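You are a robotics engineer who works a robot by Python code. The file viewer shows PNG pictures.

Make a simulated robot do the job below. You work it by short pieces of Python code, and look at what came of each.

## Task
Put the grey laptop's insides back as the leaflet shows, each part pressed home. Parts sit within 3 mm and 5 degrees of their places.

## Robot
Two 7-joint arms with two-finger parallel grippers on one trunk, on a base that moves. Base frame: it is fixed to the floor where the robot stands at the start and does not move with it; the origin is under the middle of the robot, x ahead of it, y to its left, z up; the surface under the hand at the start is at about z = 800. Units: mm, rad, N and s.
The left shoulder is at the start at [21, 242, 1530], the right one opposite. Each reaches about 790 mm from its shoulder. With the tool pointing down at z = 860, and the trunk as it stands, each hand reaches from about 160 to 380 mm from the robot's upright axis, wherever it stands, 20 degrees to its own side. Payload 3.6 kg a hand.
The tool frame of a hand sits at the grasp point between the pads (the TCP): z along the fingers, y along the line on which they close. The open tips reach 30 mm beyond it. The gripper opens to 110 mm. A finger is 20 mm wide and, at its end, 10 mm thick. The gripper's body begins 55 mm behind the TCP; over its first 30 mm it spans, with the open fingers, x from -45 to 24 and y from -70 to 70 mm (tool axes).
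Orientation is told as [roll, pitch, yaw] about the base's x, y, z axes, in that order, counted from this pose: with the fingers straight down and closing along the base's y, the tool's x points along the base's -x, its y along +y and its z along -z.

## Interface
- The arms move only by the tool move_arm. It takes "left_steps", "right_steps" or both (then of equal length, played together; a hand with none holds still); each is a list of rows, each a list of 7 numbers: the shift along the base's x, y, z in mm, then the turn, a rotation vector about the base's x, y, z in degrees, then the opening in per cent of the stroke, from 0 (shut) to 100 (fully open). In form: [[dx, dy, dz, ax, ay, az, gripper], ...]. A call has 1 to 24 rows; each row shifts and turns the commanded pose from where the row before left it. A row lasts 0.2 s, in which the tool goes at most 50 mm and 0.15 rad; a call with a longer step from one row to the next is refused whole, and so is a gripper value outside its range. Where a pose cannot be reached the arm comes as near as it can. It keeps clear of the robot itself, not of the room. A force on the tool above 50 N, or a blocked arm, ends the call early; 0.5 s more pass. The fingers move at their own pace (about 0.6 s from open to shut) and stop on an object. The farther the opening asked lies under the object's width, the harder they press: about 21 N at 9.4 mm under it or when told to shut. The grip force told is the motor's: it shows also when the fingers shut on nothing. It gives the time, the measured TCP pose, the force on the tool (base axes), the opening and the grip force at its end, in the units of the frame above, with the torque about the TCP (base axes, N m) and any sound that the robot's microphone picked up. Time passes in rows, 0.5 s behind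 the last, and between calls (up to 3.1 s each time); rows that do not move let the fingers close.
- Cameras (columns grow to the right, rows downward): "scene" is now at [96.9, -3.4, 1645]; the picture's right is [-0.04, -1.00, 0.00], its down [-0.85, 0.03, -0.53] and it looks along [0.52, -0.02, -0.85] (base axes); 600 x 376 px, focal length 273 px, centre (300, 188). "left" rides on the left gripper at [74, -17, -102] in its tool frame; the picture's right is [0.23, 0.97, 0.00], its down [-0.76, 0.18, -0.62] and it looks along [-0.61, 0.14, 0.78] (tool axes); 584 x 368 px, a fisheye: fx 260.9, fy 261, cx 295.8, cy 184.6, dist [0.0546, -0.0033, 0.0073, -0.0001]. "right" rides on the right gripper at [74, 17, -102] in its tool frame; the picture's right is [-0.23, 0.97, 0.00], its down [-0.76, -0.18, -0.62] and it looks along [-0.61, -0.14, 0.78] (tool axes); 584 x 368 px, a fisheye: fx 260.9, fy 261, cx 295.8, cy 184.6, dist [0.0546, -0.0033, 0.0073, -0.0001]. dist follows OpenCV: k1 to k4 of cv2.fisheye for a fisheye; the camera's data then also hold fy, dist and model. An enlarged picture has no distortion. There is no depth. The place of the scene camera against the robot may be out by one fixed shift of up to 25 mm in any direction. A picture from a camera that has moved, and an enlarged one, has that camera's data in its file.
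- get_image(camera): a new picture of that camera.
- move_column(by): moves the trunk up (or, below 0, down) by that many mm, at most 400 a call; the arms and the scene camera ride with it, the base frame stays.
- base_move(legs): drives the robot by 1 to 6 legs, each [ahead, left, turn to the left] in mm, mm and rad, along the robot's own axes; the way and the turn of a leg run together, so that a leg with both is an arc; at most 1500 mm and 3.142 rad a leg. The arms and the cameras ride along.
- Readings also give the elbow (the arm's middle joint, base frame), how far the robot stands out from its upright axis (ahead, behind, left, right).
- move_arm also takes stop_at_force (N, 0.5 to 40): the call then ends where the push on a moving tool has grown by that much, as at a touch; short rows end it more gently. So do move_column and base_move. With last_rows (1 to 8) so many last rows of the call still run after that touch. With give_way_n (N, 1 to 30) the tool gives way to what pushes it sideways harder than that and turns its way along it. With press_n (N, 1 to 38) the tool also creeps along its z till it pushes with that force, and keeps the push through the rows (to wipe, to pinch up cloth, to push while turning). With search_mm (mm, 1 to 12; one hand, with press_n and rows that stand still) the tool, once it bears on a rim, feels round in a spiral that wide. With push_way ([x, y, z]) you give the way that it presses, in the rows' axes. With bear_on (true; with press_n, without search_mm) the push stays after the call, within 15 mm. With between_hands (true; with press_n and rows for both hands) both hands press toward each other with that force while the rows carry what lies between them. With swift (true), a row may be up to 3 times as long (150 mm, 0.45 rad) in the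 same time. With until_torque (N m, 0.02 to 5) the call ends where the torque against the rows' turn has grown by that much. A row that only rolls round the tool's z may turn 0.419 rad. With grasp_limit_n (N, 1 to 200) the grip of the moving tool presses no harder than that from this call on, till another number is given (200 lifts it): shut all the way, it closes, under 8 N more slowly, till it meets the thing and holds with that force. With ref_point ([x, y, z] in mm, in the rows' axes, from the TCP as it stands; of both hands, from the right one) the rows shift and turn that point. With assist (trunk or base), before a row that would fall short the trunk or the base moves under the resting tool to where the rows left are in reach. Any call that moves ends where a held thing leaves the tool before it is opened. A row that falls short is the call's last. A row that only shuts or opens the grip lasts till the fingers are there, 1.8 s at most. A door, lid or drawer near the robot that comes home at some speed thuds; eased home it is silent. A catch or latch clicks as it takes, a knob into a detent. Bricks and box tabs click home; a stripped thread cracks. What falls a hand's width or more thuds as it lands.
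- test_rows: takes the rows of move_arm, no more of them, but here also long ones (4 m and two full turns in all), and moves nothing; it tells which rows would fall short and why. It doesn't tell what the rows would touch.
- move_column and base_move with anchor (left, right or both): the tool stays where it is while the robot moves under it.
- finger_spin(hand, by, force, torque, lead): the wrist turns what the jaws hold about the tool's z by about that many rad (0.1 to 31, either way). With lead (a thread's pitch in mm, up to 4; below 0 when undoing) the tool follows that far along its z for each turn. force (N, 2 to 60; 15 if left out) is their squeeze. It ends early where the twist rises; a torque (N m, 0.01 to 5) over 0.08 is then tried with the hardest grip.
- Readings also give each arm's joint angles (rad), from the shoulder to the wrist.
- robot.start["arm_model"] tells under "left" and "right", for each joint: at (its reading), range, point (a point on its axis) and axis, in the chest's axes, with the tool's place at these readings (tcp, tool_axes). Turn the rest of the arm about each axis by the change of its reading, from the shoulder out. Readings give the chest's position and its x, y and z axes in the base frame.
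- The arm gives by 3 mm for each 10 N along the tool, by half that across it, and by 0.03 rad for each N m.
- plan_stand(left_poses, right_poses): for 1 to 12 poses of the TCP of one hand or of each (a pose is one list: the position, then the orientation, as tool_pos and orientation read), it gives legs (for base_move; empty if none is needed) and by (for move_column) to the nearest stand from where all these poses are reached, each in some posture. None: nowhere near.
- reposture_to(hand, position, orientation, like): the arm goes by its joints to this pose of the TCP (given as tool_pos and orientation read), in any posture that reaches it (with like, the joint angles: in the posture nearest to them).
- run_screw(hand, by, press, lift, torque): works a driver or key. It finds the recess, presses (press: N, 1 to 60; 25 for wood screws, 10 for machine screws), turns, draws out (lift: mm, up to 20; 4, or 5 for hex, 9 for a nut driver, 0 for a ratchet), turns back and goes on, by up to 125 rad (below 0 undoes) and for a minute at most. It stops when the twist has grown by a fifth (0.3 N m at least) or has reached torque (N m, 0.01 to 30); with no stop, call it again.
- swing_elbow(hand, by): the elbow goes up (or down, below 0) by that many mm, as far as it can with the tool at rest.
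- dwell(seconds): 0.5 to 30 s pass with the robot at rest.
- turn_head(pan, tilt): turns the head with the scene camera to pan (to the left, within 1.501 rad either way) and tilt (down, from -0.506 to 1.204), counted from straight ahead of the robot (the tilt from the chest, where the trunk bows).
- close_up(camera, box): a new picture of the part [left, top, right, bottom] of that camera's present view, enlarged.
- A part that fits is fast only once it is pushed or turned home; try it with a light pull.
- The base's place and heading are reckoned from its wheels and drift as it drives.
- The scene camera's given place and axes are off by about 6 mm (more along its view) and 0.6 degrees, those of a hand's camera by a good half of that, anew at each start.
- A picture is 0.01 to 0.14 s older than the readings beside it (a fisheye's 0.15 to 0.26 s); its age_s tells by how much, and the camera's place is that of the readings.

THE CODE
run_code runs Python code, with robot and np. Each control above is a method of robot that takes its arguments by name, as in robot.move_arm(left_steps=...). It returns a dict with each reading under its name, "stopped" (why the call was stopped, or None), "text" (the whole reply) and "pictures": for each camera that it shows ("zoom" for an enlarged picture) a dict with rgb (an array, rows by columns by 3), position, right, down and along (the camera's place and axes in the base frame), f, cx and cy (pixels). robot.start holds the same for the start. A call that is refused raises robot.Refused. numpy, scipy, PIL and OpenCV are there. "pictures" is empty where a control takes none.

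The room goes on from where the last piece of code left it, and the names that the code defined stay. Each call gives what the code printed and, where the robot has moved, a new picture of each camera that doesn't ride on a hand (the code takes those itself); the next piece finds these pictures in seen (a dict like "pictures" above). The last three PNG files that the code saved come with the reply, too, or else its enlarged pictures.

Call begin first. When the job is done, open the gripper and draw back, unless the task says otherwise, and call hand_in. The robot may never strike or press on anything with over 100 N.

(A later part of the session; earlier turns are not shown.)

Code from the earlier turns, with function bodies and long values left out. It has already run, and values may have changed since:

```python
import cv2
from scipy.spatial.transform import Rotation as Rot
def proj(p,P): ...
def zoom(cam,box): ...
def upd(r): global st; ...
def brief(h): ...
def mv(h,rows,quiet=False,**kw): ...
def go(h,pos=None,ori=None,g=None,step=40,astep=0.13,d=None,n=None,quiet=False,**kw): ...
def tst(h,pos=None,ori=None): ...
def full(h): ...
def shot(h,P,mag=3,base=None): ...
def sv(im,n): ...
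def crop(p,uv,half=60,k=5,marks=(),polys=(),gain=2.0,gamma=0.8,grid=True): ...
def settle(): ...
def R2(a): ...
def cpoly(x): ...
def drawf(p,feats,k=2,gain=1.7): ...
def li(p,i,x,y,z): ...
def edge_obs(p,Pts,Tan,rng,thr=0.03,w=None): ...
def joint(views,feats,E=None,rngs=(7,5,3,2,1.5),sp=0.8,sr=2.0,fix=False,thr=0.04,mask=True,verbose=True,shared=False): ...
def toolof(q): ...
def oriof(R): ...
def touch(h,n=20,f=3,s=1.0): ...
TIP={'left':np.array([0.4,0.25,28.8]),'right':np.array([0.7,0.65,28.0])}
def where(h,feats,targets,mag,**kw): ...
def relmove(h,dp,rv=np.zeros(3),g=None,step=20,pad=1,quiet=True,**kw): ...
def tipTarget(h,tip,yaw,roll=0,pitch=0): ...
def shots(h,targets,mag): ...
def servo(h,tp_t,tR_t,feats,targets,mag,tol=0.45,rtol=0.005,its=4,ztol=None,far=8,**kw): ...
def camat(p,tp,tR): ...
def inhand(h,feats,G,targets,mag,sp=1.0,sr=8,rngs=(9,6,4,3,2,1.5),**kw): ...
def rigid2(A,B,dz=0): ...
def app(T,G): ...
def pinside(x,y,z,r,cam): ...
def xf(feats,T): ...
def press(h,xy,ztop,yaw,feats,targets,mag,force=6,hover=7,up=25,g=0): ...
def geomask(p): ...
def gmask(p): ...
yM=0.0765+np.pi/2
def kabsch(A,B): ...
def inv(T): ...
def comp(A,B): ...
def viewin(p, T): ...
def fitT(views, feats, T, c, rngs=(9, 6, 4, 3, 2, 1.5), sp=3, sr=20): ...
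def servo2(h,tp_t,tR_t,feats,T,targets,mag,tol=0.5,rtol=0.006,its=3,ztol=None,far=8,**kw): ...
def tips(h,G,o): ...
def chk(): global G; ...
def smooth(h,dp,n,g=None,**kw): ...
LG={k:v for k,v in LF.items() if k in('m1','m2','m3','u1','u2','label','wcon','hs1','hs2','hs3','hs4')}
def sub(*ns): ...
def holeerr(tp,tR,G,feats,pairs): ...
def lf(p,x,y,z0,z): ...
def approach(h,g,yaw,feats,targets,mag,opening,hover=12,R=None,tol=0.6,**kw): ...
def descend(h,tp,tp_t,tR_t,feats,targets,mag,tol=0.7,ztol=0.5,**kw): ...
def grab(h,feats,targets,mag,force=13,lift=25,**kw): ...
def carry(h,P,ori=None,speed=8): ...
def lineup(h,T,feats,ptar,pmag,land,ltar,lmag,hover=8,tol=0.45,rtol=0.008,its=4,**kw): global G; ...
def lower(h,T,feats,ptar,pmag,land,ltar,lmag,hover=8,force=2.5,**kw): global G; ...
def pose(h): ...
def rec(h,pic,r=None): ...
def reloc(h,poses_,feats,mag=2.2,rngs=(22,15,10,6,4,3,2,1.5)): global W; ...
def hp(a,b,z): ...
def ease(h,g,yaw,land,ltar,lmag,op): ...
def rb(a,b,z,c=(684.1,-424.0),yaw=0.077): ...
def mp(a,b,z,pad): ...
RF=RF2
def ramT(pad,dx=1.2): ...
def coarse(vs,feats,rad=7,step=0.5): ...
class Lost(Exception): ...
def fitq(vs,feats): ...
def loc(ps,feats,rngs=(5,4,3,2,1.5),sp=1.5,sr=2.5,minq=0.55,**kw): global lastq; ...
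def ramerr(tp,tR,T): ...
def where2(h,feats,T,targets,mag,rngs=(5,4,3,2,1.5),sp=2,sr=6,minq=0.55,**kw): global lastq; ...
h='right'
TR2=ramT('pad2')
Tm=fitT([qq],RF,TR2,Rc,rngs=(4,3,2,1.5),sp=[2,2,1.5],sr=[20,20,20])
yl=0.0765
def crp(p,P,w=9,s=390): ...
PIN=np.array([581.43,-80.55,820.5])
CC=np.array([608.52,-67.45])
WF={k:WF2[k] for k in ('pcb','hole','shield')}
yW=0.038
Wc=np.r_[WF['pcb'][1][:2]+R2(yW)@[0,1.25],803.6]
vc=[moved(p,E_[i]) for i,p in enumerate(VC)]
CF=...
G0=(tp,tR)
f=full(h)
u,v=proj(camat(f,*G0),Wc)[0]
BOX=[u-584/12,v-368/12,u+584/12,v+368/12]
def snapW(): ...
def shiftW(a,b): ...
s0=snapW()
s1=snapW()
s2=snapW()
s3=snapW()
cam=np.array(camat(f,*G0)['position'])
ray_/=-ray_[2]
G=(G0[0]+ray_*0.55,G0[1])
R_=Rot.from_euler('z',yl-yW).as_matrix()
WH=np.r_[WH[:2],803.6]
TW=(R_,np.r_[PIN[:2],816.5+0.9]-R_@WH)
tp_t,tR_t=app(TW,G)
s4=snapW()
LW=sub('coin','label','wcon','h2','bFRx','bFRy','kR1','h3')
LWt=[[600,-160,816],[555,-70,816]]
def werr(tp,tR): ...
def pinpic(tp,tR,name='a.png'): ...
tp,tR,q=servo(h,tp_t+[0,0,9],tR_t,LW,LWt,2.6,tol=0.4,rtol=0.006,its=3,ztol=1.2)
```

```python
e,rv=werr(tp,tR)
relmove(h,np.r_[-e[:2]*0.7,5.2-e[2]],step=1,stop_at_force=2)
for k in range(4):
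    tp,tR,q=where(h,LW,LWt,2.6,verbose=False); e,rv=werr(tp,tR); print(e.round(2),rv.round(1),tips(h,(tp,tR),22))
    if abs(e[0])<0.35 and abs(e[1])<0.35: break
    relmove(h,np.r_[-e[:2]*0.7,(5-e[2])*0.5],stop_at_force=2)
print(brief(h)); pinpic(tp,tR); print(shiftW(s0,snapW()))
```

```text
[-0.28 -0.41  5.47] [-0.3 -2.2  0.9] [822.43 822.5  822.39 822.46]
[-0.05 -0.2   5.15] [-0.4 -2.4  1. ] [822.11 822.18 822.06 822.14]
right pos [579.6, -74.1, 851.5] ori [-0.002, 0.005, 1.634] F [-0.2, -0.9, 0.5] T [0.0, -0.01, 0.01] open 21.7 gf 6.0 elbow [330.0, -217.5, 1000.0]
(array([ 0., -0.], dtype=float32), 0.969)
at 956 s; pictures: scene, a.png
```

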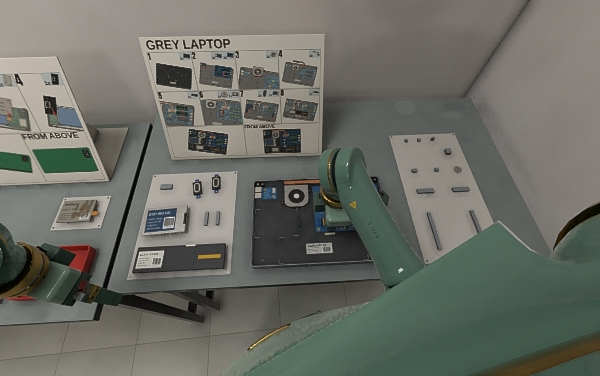

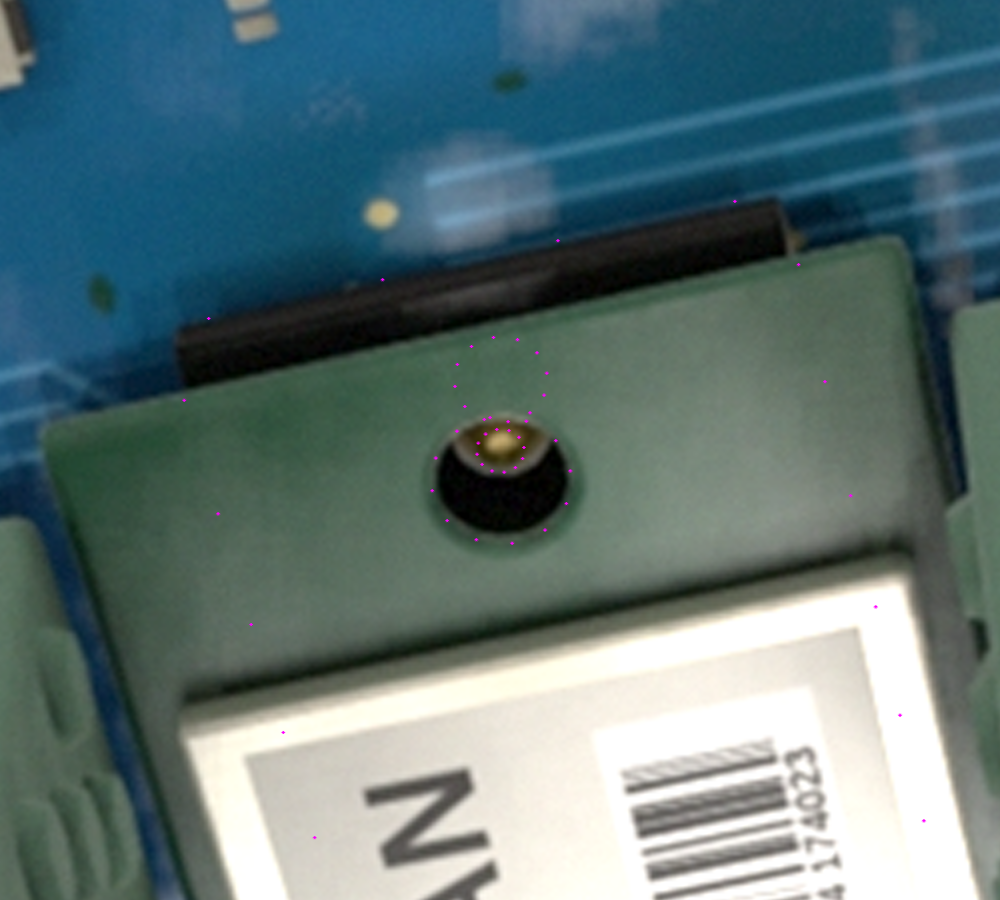

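```python
for k in range(4):
    dz=max(2.3-e[2],-1.5)
    r=relmove(h,np.r_[-e[:2]*0.6,dz],step=0.5,stop_at_force=2)
    tp,tR,q=where(h,LW,LWt,2.6,verbose=False); e,rv=werr(tp,tR); print(e.round(2),rv.round(1),tips(h,(tp,tR),22),shiftW(s0,snapW()))
    if e[2]<2.65 or r['stopped']: break
print(brief(h)); pinpic(tp,tR)
```

```text
[-0.59  0.21  3.12] [-1.3 -2.4  0.8] [820.06 820.15 820.01 820.11] (array([ 0., -0.], dtype=float32), 0.969)
[ 0.88 -0.45  3.32] [-0.4 -1.8  0.7] [820.27 820.34 820.23 820.31] (array([ 0., -0.], dtype=float32), 0.969)
[ 0.08 -0.12  2.11] [-1.9 -1.4  2.8] [819.03 819.13 819.   819.11] (array([ 0., -0.], dtype=float32), 0.969)
right pos [579.9, -74.4, 846.8] ori [-0.002, 0.005, 1.634] F [0.4, -0.5, -1.2] T [0.04, 0.02, 0.03] open 21.7 gf 6.0 elbow [328.5, -213.3, 997.3]
at 963 s; pictures: scene, a.png
```

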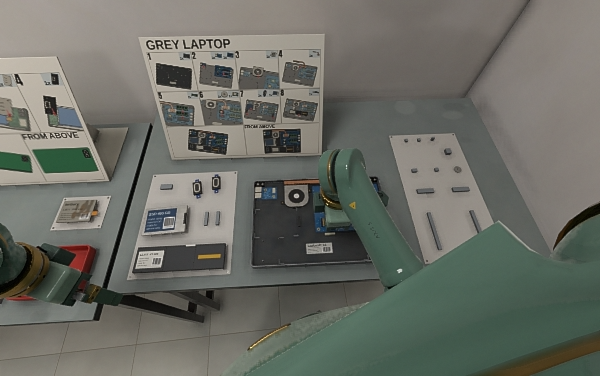

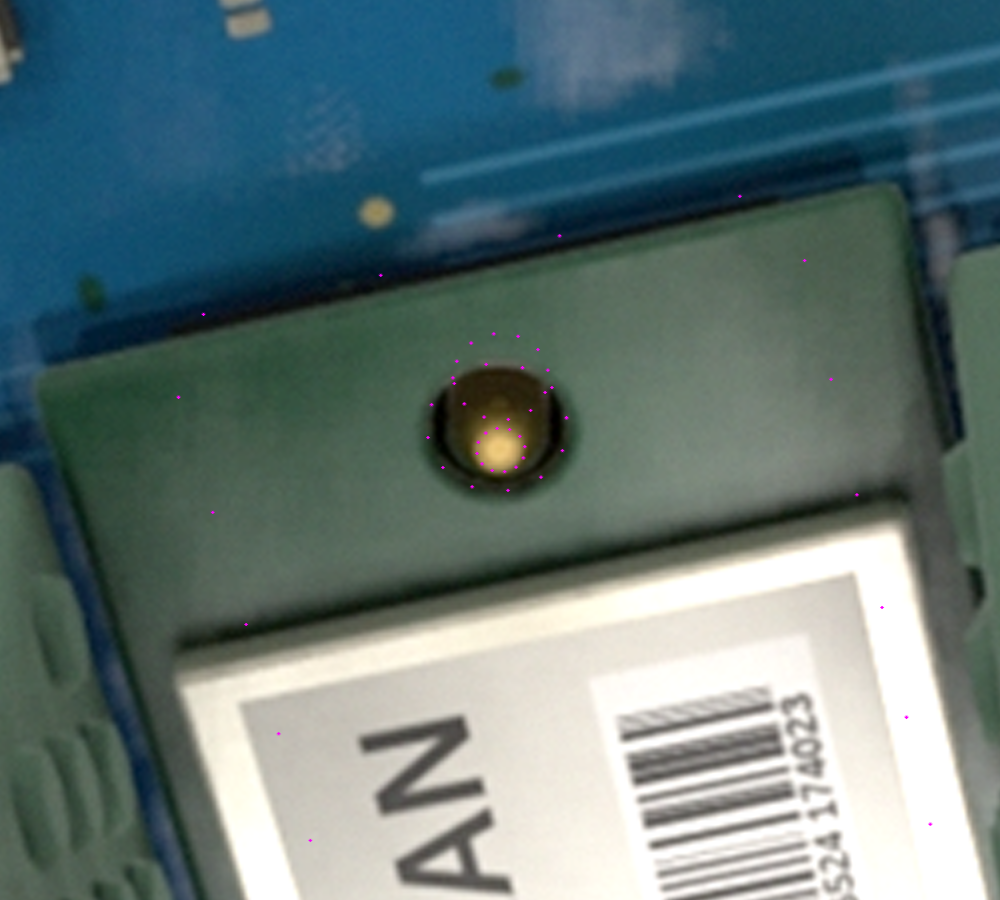

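```python
mv(h,[[0,0,0,0,0,0,25.5/1.1]]*6)
relmove(h,[0,0,14],step=2)
mv(h,[[0,0,0,0,0,0,50]]*4,quiet=True)
tp,tR,q=where(h,LW,LWt,2.6,verbose=False)
qq=camat(shot(h,[581,-70,818],4),tp,tR)
Tm2=fitT([qq],{k:WF[k] for k in ('shield','pcb')},TW,Wc,rngs=(4,3,2,1.5),sp=[2,2,1.5],sr=[20,20,30]); print(Tm2[0]@Wc+Tm2[1]-(TW[0]@Wc+TW[1]),Rot.from_matrix(Tm2[0]@TW[0].T).as_rotvec()*1000)
sv(drawf(qq,xf(WF,TW),2),'a.png')
```

```text
right pos [580.2, -74.0, 847.2] ori [-0.001, 0.005, 1.634] F [-0.3, 0.3, -0.5] T [0.01, 0.0, -0.02] open 25.8 gf 0.0 elbow [331.4, -213.4, 998.2]
   fit: shield:20/20 pcb:22/25 E [-0.04 -0.1   0.6  -0.65 -1.52 -4.32] sd [ 0.05  0.26  0.49  9.48 13.12  4.73]
[ 0.04  0.1  -0.6 ] [0.6  1.54 4.32]
at 968 s; pictures: scene, a.png
```

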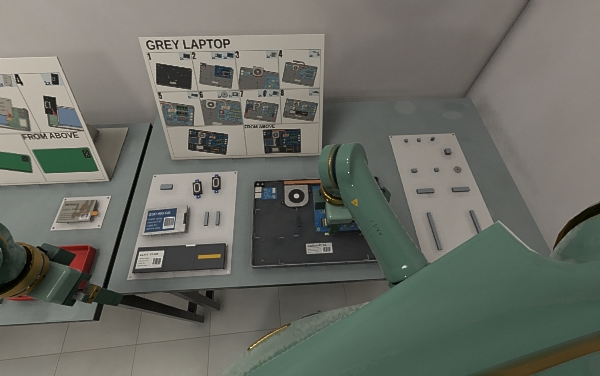

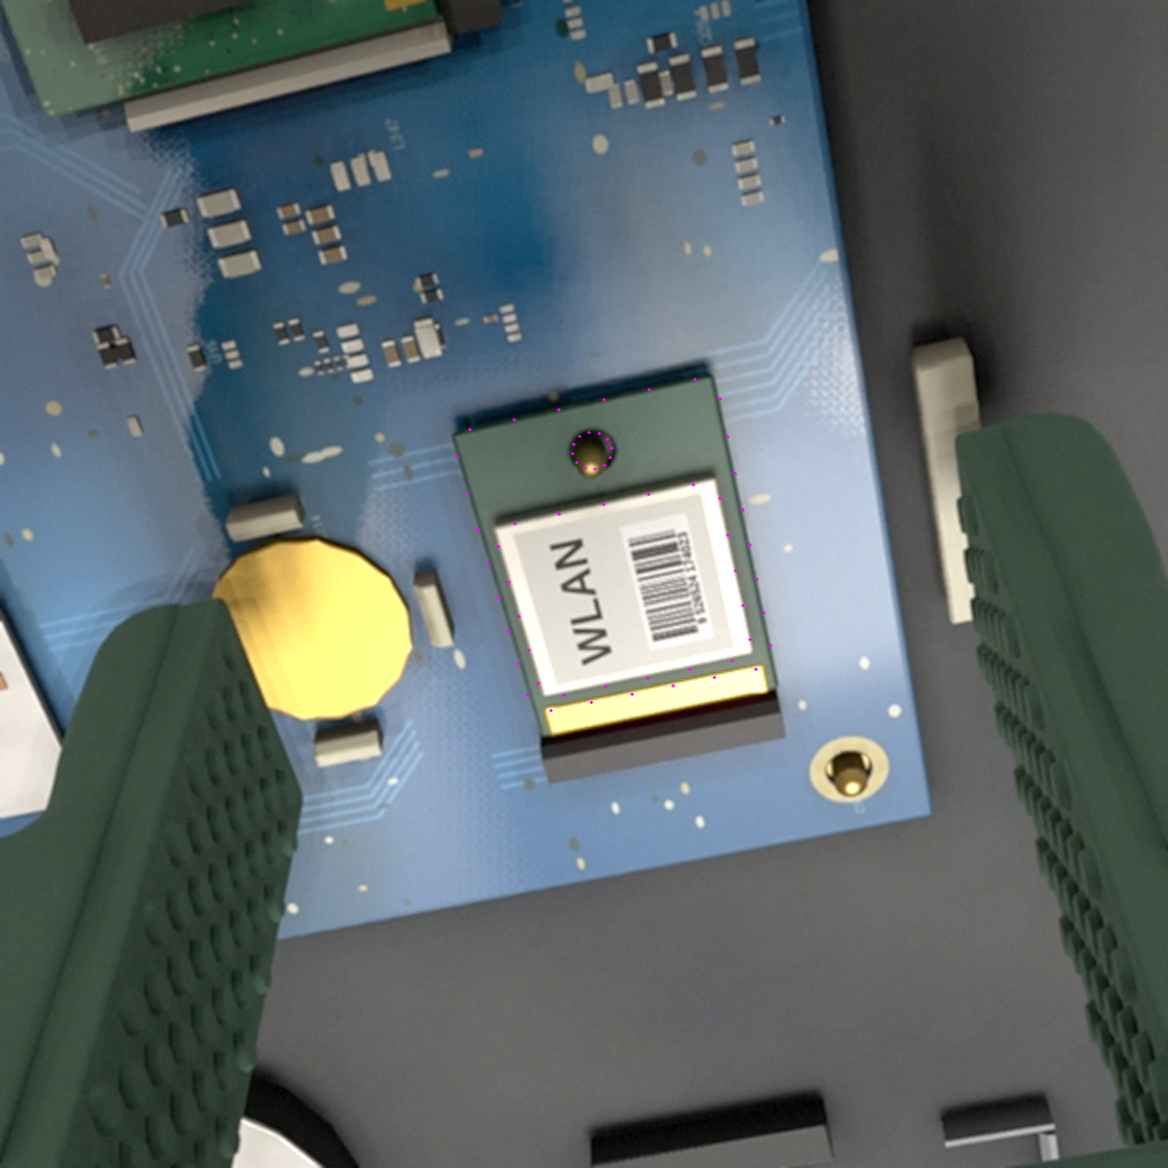

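```python
mv(h,[[0,0,0,0,0,0,0]]*6,grasp_limit_n=16,quiet=True)
q=press(h,[580.3,-66.5],818.7,yM,LW,LWt,2.6,force=6)
sv(np.hstack([drawf(v,LW,1) for v in q]),'a.png')
```

```text
fit: wcon:21/21 bFRy:7/10 coin:20/20 label:32/32 E [-0.06  0.59  0.08  0.27 -1.65  4.39] sd [0.08 0.11 0.15 1.88 1.59 0.73]
   coarse [1.5 0. ] inliers 78 79
   err [-0.14 -0.53  0.17] [-0.5 -0.6 -6.9]
  >> heard: snap | stopped in row 13 (right hand): the force on the tool changed by as much as was asked; the commanded pose now lies on the row's line, as far along as the tool got
right pos [579.0, -67.9, 848.0] ori [0.001, 0.0, 1.648] F [0.3, 1.1, 1.1] T [0.01, -0.02, 0.0] open 0.3 gf 16.4 elbow [332.4, -217.7, 1001.7]
tip [580.26 -65.51 819.19]
right pos [578.9, -67.8, 847.9] ori [0.002, -0.001, 1.646] F [-0.7, -1.6, 4.1] T [-0.09, 0.02, 0.02] open 0.3 gf 16.7 elbow [334.2, -214.4, 997.8]
tip after [580.29 -65.4  819.15]
at 982 s; pictures: scene, a.png
```

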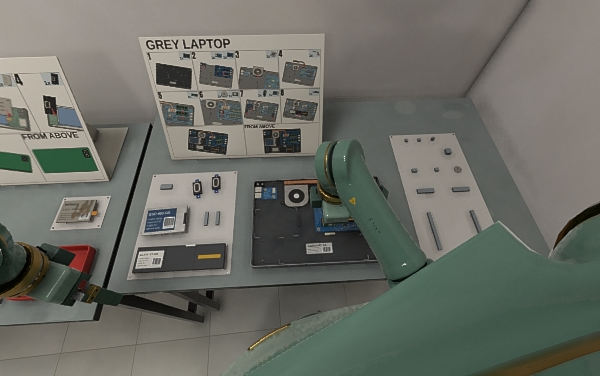

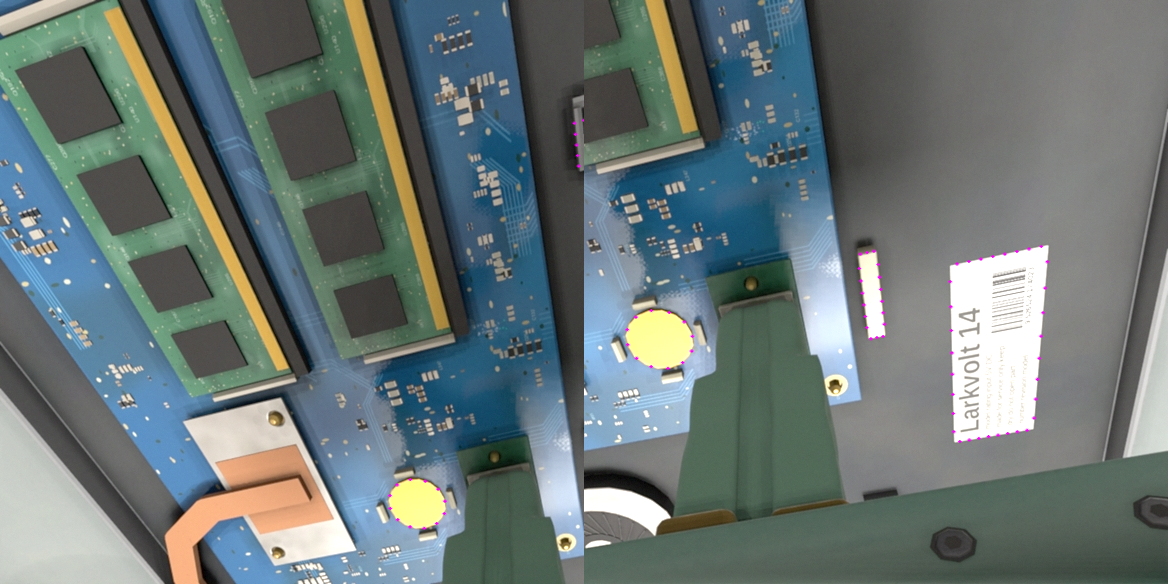

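```python
for k in CF: CF[k][1][:2]=[748.3,-434.2]
CF2,E2,vc2=joint(vc,CF,rngs=(5,4,3,2,1.5,1.5),sp=0.4,sr=1.0)
Cc=np.r_[(CF2['pa'][1][:2]+CF2['pb'][1][:2])/2,CF2['pa'][1][2]]; yC=(CF2['pa'][1][5]+CF2['pb'][1][5])/2; print(Cc,yC)
sv(np.hstack([crop(dict(rgb=drawf(p,CF2,1)),proj(p,Cc)[0],50,4,gain=1.1,gamma=1) for p in vc2[3:]]),'a.png')
go(h,[600,-100,885],quiet=True)
print(tst(h,[748,-434,880],[0,0,yC+np.pi/2]))
```

```text
rim [748.344, -434.257, 806.397, 10.002] 6 inl 0.97 med 0.11
pa [748.32, -434.269, 806.566, 7.0, 0.949, 0.277] 5 inl 1.00 med 0.07
pb [748.405, -434.171, 806.273, 0.93, 7.0, 0.273] 5 inl 1.00 med 0.04
[ 748.36 -434.22  806.57] 0.2748286692873892
every row is in reach
at 983 s; pictures: scene, a.png
```

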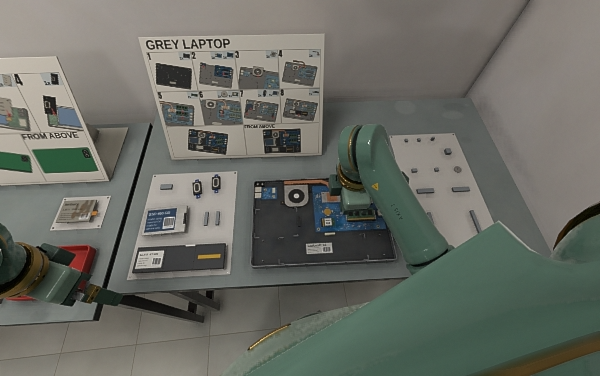

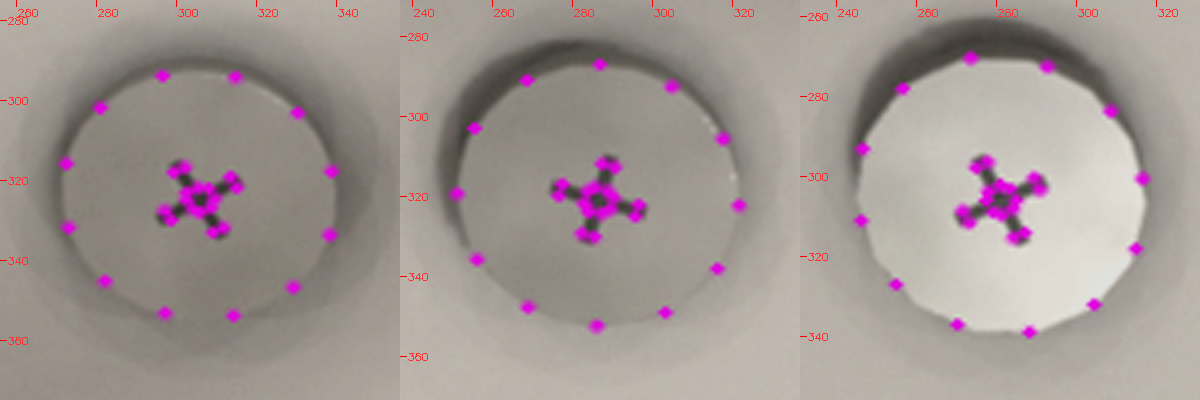

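```python
CF=CF2
for k in CF: CF[k][1][:3]=[748.35,-434.23,806.4]
CF['pa'][1][5]=CF['pb'][1][5]=yC; Cc=np.array([748.35,-434.23,806.4])
gC=Cc+[0,0,-1.0]
(tp,tR,q),tp_t,tR_t=approach(h,gC,yC+np.pi/2,CF,[Cc],3.5,27,hover=12)
tp,tR,q=descend(h,tp,tp_t,tR_t,CF,[Cc],3.5,tol=0.6,ztol=1.2)
print(tp+tR@TIP[h],gC,oriof(tR),brief(h))
r=touch(h,14,2.2,0.4)
tp,tR,q=where(h,CF,[Cc],3.5); print(tp+tR@TIP[h],oriof(tR))
sv(drawf(q[0],CF,2),'a.png')
```

```text
every row is in reach
   fit: rim:12/12 pa:8/8 pb:8/8 E [ 0.2  -0.27  0.62 -0.09 -0.13 -0.02] sd [0.12 0.37 0.72 2.49 2.48 2.48]
   coarse [-0.5 -1. ] inliers 28 28
   err [-0.23 -0.93 -1.74] [1.8 3.1 3.3]
   err [-0.65 -0.11  0.03] [3.  1.2 3.5]
   err [-0.11  0.81  0.6 ] [2.6 2.9 2.2]
   fit: rim:12/12 pa:8/8 pb:8/8 E [-0.02  0.07  0.03 -0.18 -0.14  0.01] sd [0.09 0.36 0.64 2.48 2.48 2.48]
   coarse [-1.  -2.5] inliers 28 28
   err [ 0.04  0.15 -0.53] [2.1 3.5 5.8]
[ 748.4  -434.44  805.93] [ 748.35 -434.23  805.4 ] [-0.    0.    1.84] right pos [746.5, -435.8, 834.6] ori [-0.003, 0.005, 1.838] F [-0.5, -1.0, 0.2] T [0.01, 0.0, 0.01] open 27.1 gf 0.0 elbow [489.2, -301.4, 1038.9]
  >> stopped in row 7 (right hand): the force on the tool changed by as much as was asked; the commanded pose now lies on the row's line, as far along as the tool got
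right pos [747.8, -435.3, 831.9] ori [-0.001, 0.003, 1.838] F [-0.2, -0.7, 0.8] T [-0.03, 0.06, 0.01] open 27.2 gf 0.5 elbow [494.9, -293.6, 1039.1]
   fit: rim:12/12 pa:8/8 pb:8/8 E [-0.04 -0.41  0.38 -0.14 -0.12 -0.03] sd [0.08 0.36 0.63 2.48 2.48 2.48]
   coarse [0. 0.] inliers 28 28
[ 749.04 -434.19  804.14] [-0.    0.    1.84]
at 996 s; pictures: scene, a.png
```

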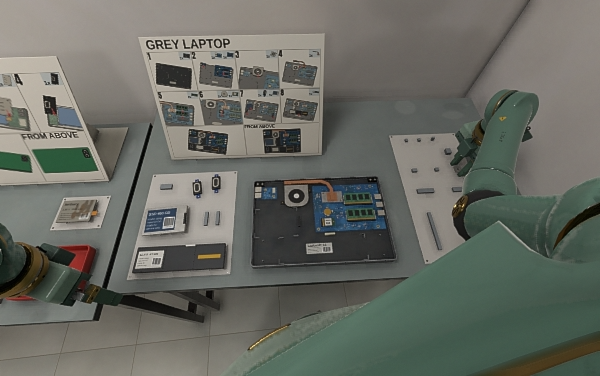

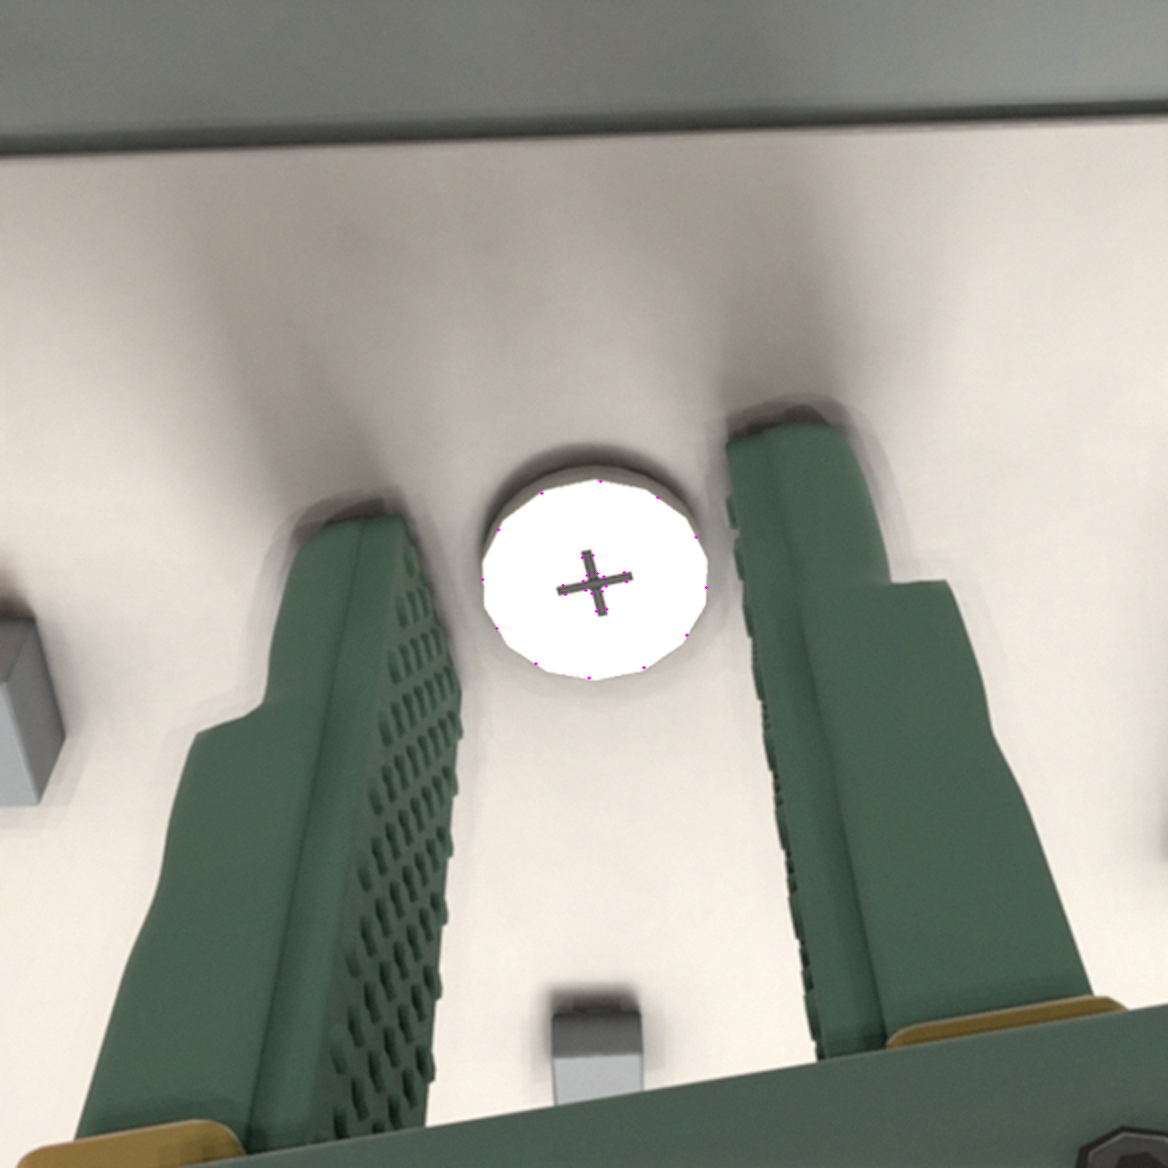

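```python
z_touch=(tp+tR@TIP[h])[2]
relmove(h,[-0.4,0,0.8],pad=2)
tp,tR,q=where(h,CF,[Cc],3.5,verbose=False); print(tp+tR@TIP[h]-Cc,(tp+tR@TIP[h])[2]-z_touch,brief(h))
```

```text
[-0.11  0.2  -1.68] 0.5751391501921717 right pos [747.0, -436.5, 831.8] ori [-0.003, 0.005, 1.838] F [-0.2, -0.3, -0.1] T [0.03, -0.03, -0.04] open 27.0 gf 0.0 elbow [495.2, -292.8, 1034.8]
at 997 s; pictures: scene, 2116_zoom.png
```

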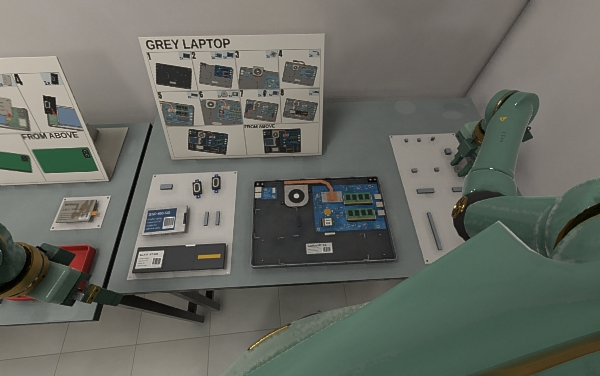

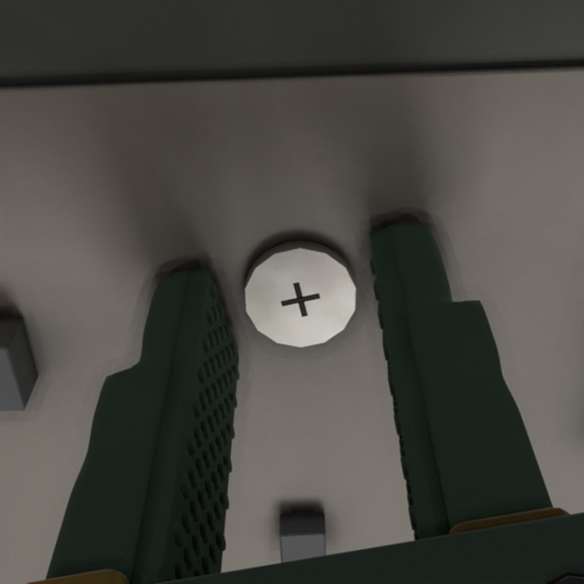

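```python
r=mv(h,[[0,0,0,0,0,0,0]]*12,grasp_limit_n=6)
tp,tR,q=where(h,CF,[Cc],3.5,sr=[3,3,20]); G0=(tp,tR); print(tp+tR@TIP[h]-Cc,oriof(tR))
f=full(h); u,v=proj(camat(f,*G0),Cc)[0]; BOX=[u-584/12,v-368/12,u+584/12,v+368/12]
s0=snapW()
relmove(h,[0,0,4.5],step=0.5,pad=2); s1=snapW(); print(shiftW(s0,s1))
upd(robot.dwell(seconds=4)); s2=snapW(); print(shiftW(s0,s2))
smooth(h,[0,0,8],8,quiet=True); s3=snapW(); print(shiftW(s0,s3),brief(h))
sv(np.hstack([s0['rgb'],s3['rgb']]),'a.png')
```

```text
right pos [747.5, -434.5, 832.5] ori [-0.001, 0.005, 1.838] F [0.5, -0.6, 0.7] T [0.01, -0.01, 0.01] open 19.5 gf 4.1 elbow [495.2, -292.8, 1034.8]
   fit: rim:8/8 pa:8/8 pb:8/8 E [ 0.31  0.27 -0.58 -0.28  0.03 -3.53] sd [ 0.09  0.42  0.73  2.98  2.98 14.06]
   coarse [-0.5 -1.5] inliers 24 24
[-0.16  0.34 -2.28] [-0.    0.    1.84]
(array([ 0., -0.], dtype=float32), 1.0)
(array([-0., -0.], dtype=float32), 1.0)
(array([-0., -0.], dtype=float32), 1.0) right pos [746.9, -434.8, 845.8] ori [-0.001, 0.003, 1.838] F [0.6, -0.8, -0.5] T [-0.02, 0.0, -0.02] open 19.5 gf 3.7 elbow [492.0, -296.3, 1035.0]
at 1011 s; pictures: scene, a.png
```

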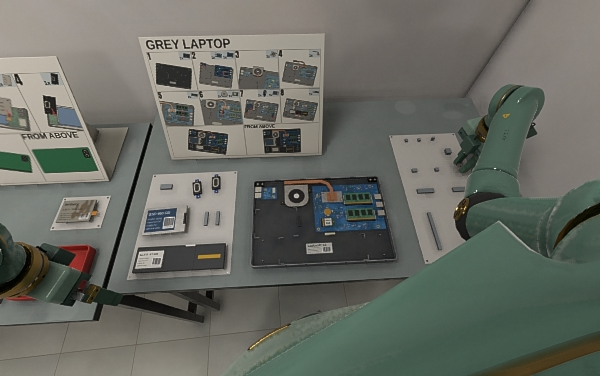

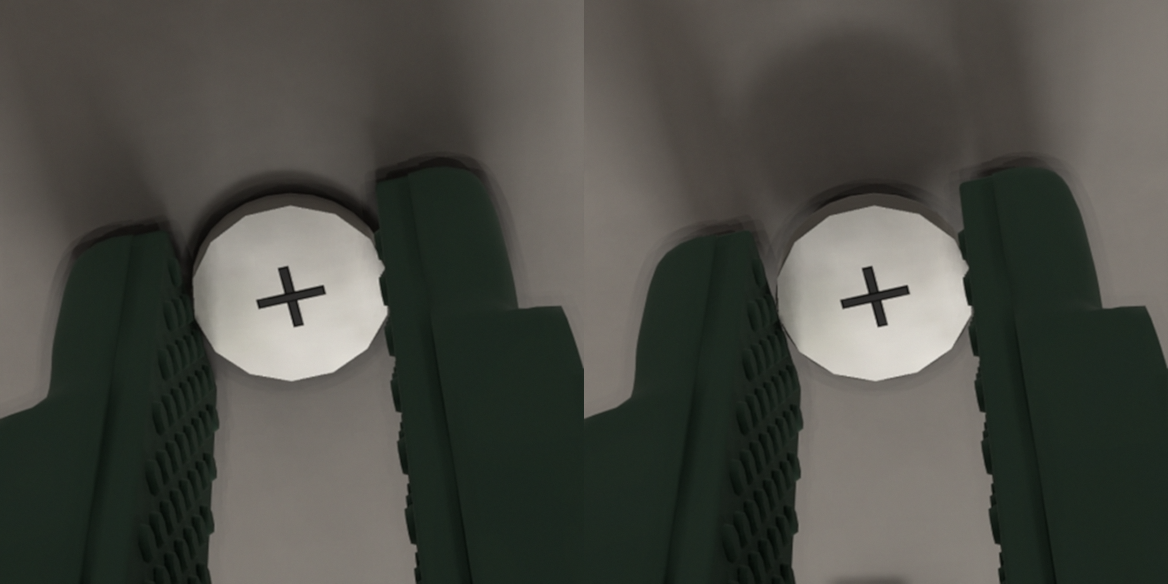

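```python
G=G0
R_=Rot.from_euler('z',yl-yC).as_matrix(); TC=(R_,np.r_[CC,820.15]-R_@Cc)
tp_t,tR_t=app(TC,G); print(tp_t,oriof(tR_t))
smooth(h,[0,0,18],10,quiet=True)
print(tst(h,np.r_[tp_t[:2],864],oriof(tR_t)))
ok=carry(h,np.r_[tp_t[:2],864],oriof(tR_t),speed=6)
print(shiftW(s0,snapW()))
LCn=sub('coin','label','wcon','h1','Fhub','Fdisc'); LCt=[[610,-75,816],[550,-60,816]]
tp,tR,q=where(h,LCn,LCt,2.6); print(tp-tp_t)
sv(np.hstack([drawf(v,LCn,1) for v in q]),'a.png')
```

```text
[608.97 -66.29 845.87] [-0.    0.    1.64]
every row is in reach
right pos [605.5, -68.9, 863.7] ori [-0.005, 0.001, 1.644] F [-1.3, -0.1, -0.3] T [-0.01, -0.02, -0.01] open 19.5 gf 3.8 elbow [354.0, -201.9, 998.3]
(array([-0.01, -0.01], dtype=float32), 0.955)
   fit: wcon:36/36 h1:24/24 coin:13/16 label:32/32 E [ 0.23  0.32 -0.24  0.43 -0.93  3.84] sd [0.1  0.14 0.24 1.92 1.78 1.03]
   coarse [1.5 0.5] inliers 108 116
[-1.43  0.53 17.71]
at 1029 s; pictures: scene, a.png
```

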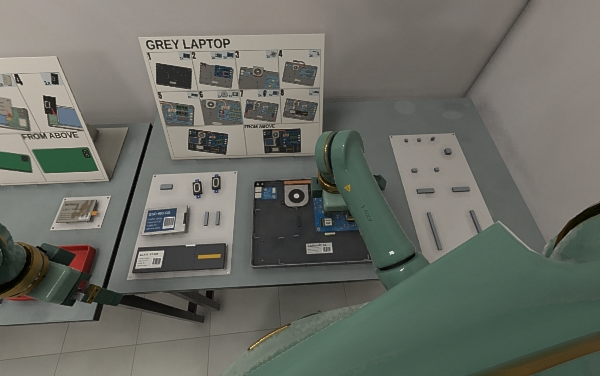

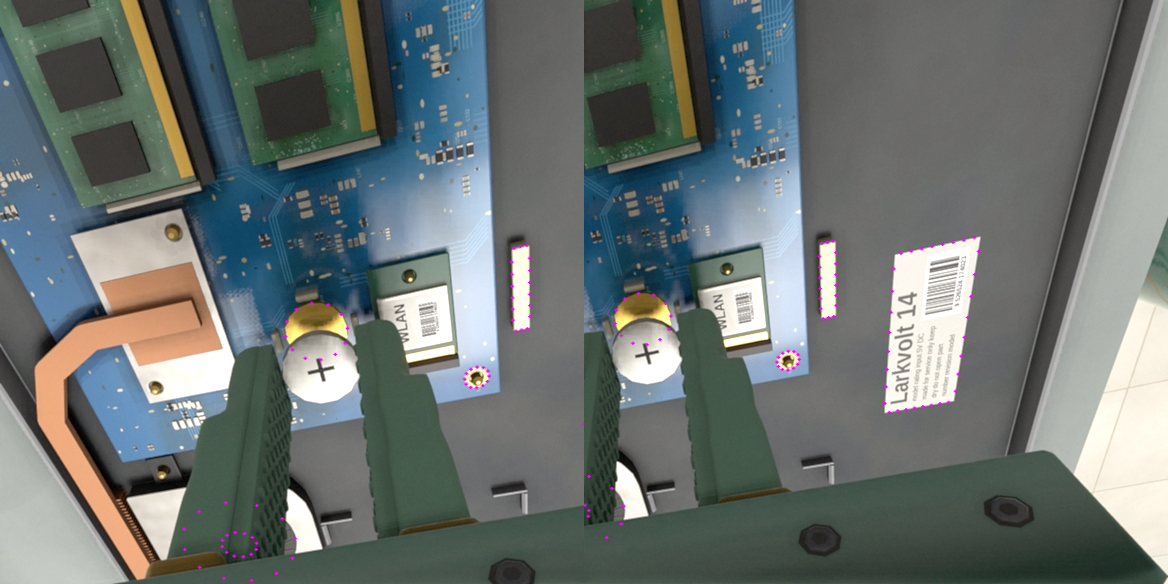

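```python
LCn=sub('label','wcon','h1'); 
for n_ in ('c0','c1'): LCn['R2'+n_]=LG['R2'+n_]
def cerr(tp,tR):
    Tn=comp((tR,tp),inv((G[1],G[0]))); return Tn[0]@Cc+Tn[1]-(TC[0]@Cc+TC[1]),Rot.from_matrix(Tn[0]@TC[0].T).as_rotvec()*1000
def coinpic(tp,tR,name='a.png'):
    f=camat(full(h),tp,tR); z=camat(shot(h,np.r_[CC,818],6,f),tp,tR); Tn=comp((tR,tp),inv((G[1],G[0])))
    c_=Tn[0]@Cc+Tn[1]
    Fs={'top':['c',np.r_[c_,10],None,None],'bot':['c',np.r_[c_-[0,0,3.2],10],None,None],'disc':LG['coin'],'clip':['r',np.r_[CC+R2(yl)@[0,-11.5],818.5,6,2,yl],None,{'n':(5,2),'m':1}]}
    im=drawf(z,Fs,3,1.6); u,v=((proj(z,np.r_[CC,818])[0]+0.5)*3).astype(int); sv(im[max(v-450,0):v+450,max(u-500,0):u+500],name)
LCn=sub('label','wcon','h1')
relmove(h,tp_t+[0,0,7]-tp,step=2,stop_at_force=2.5)
tp,tR,q=servo(h,tp_t+[0,0,6],tR_t,LCn,LCt,2.6,tol=0.4,rtol=0.008,its=3,ztol=1.2)
print(cerr(tp,tR),tips(h,(tp,tR),20)); coinpic(tp,tR)
```

```text
fit: wcon:35/36 h1:24/24 label:32/32 E [ 0.47 -0.36  0.65  1.18 -1.5   2.88] sd [0.1  0.19 0.31 1.97 1.82 1.29]
   coarse [1. 1.] inliers 92 92
   err [ 0.49  0.55 -0.48] [ -1.2   2.9 -10.4]
   err [ 0.05  0.39 -1.14] [-0.8  3.9  5.2]
(array([ 0.05, -0.37,  7.13]), array([ 0.83, -3.91, -5.24])) [825.05 825.07 824.93 824.95]
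at 1032 s; pictures: scene, a.png
```

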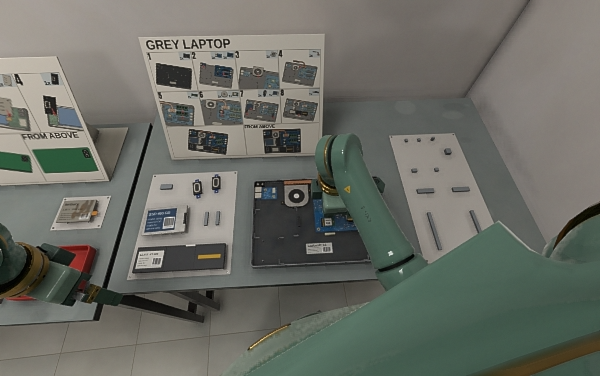

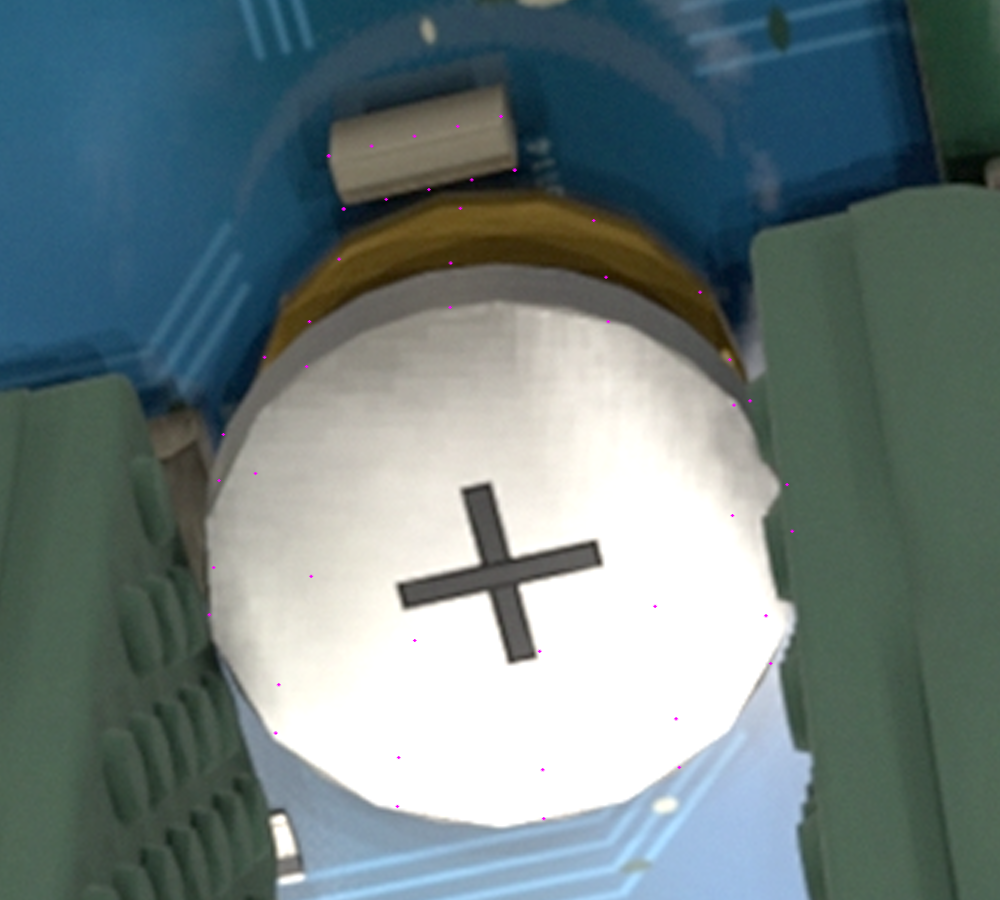

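```python
e,rv=cerr(tp,tR); e=e+[0,0.15,0]
for k in range(8):
    dz=max(2.0-e[2],-2.5)
    r=relmove(h,np.r_[-e[:2]*0.5,dz*0.8],step=0.7,stop_at_force=2)
    tp,tR,q=where(h,LCn,LCt,2.6,verbose=False); e,rv=cerr(tp,tR); e=e+[0,0.15,0]; print(e.round(2),rv.round(1),tips(h,(tp,tR),20))
    if r['stopped'] or (e[2]<2.5 and np.abs(e[:2]).max()<0.3): break
print(brief(h),shiftW(s0,snapW())); coinpic(tp,tR)
```

```text
[-0.36  0.07  4.14] [ 2.3 -4.4 -4.5] [822.07 822.07 821.94 821.93]
[0.42 0.17 2.15] [ 1.4 -4.9 -5.1] [820.08 820.09 819.94 819.95]
[0.39 0.12 2.15] [ 1.4 -5.  -5.2] [820.08 820.09 819.94 819.95]
[ 0.59 -0.59  1.48] [ 1.8 -2.9 -4.1] [819.4  819.4  819.29 819.3 ]
[0.78 0.56 2.19] [ 0.6 -2.6 -4.5] [820.09 820.12 819.99 820.02]
[-0.08 -0.39  1.92] [ 1.6 -4.1 -4.8] [819.84 819.85 819.72 819.72]
[ 0.1  -0.25  2.53] [ 1.4 -4.3 -4.8] [820.46 820.47 820.33 820.34]
[0.2  0.22 2.23] [ 1.6 -4.3 -4.6] [820.16 820.17 820.03 820.04]
right pos [607.1, -69.7, 849.7] ori [-0.003, 0.001, 1.631] F [-0.1, 0.2, -1.0] T [0.0, 0.02, -0.02] open 19.5 gf 3.5 elbow [354.2, -209.6, 998.6] (array([-0.01, -0.  ], dtype=float32), 0.954)
at 1044 s; pictures: scene, a.png
```

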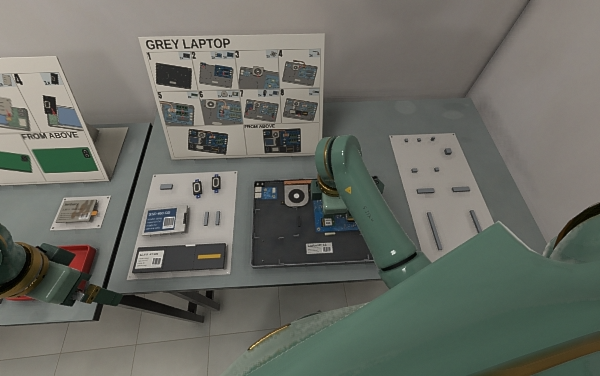

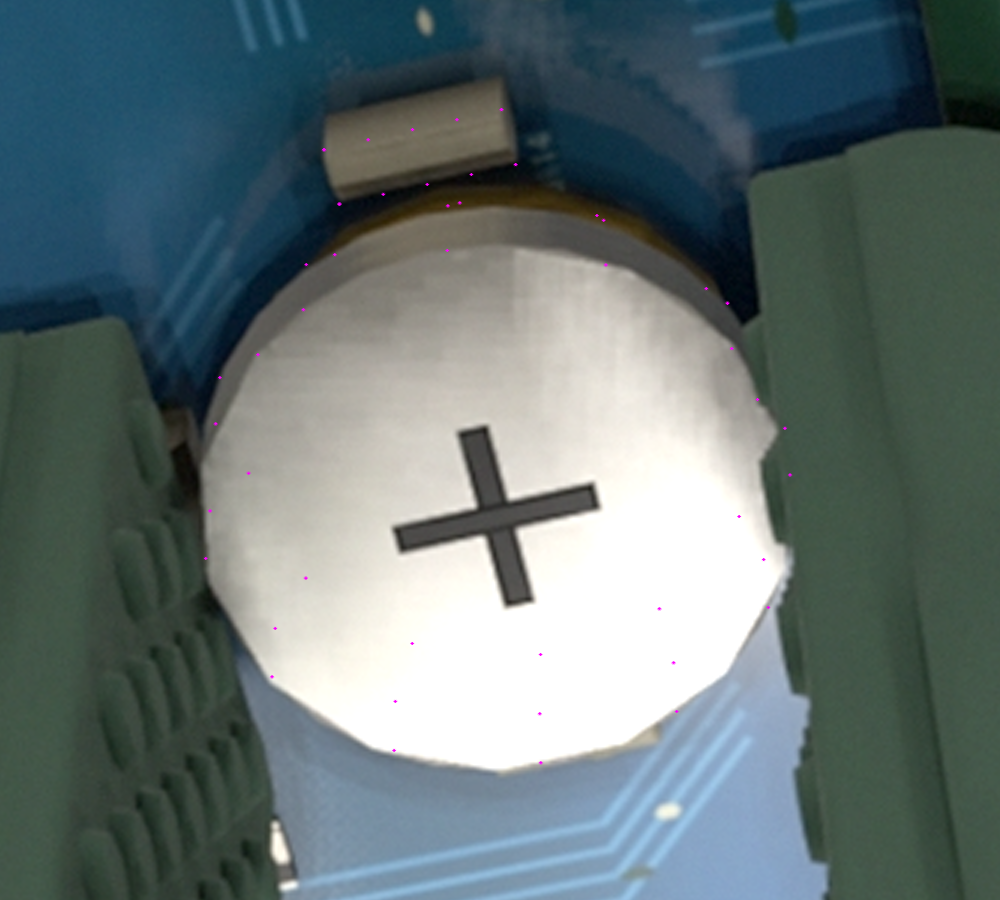

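```python
mv(h,[[0,0,0,0,0,0,23.5/1.1]]*6)
relmove(h,[0,0,14],step=2)
mv(h,[[0,0,0,0,0,0,45]]*4,quiet=True)
tp,tR,q=where(h,LCn,LCt,2.6,verbose=False)
qq=camat(shot(h,np.r_[CC,819],5),tp,tR)
Tm3=fitT([qq],CF,TC,Cc,rngs=(5,4,3,2,1.5),sp=[2,2,1.5],sr=[30,30,60]); print(Tm3[0]@Cc+Tm3[1]-(TC[0]@Cc+TC[1]),Rot.from_matrix(Tm3[0]@TC[0].T).as_rotvec()*1000)
sv(drawf(qq,xf(CF,TC),2),'a.png')
```

```text
right pos [607.9, -69.6, 849.2] ori [-0.003, 0.001, 1.631] F [-0.6, 0.8, -0.1] T [-0.01, 0.01, 0.02] open 23.5 gf 0.1 elbow [355.9, -206.8, 997.1]
   fit: rim:12/12 pa:8/8 pb:8/8 E [  0.04   0.19   0.94  -4.25  -7.42 -18.57] sd [ 0.05  0.45  0.9  18.9  20.9  20.5 ]
[-0.08 -0.17 -0.94] [ 5.63  6.44 18.57]
at 1049 s; pictures: scene, a.png
```

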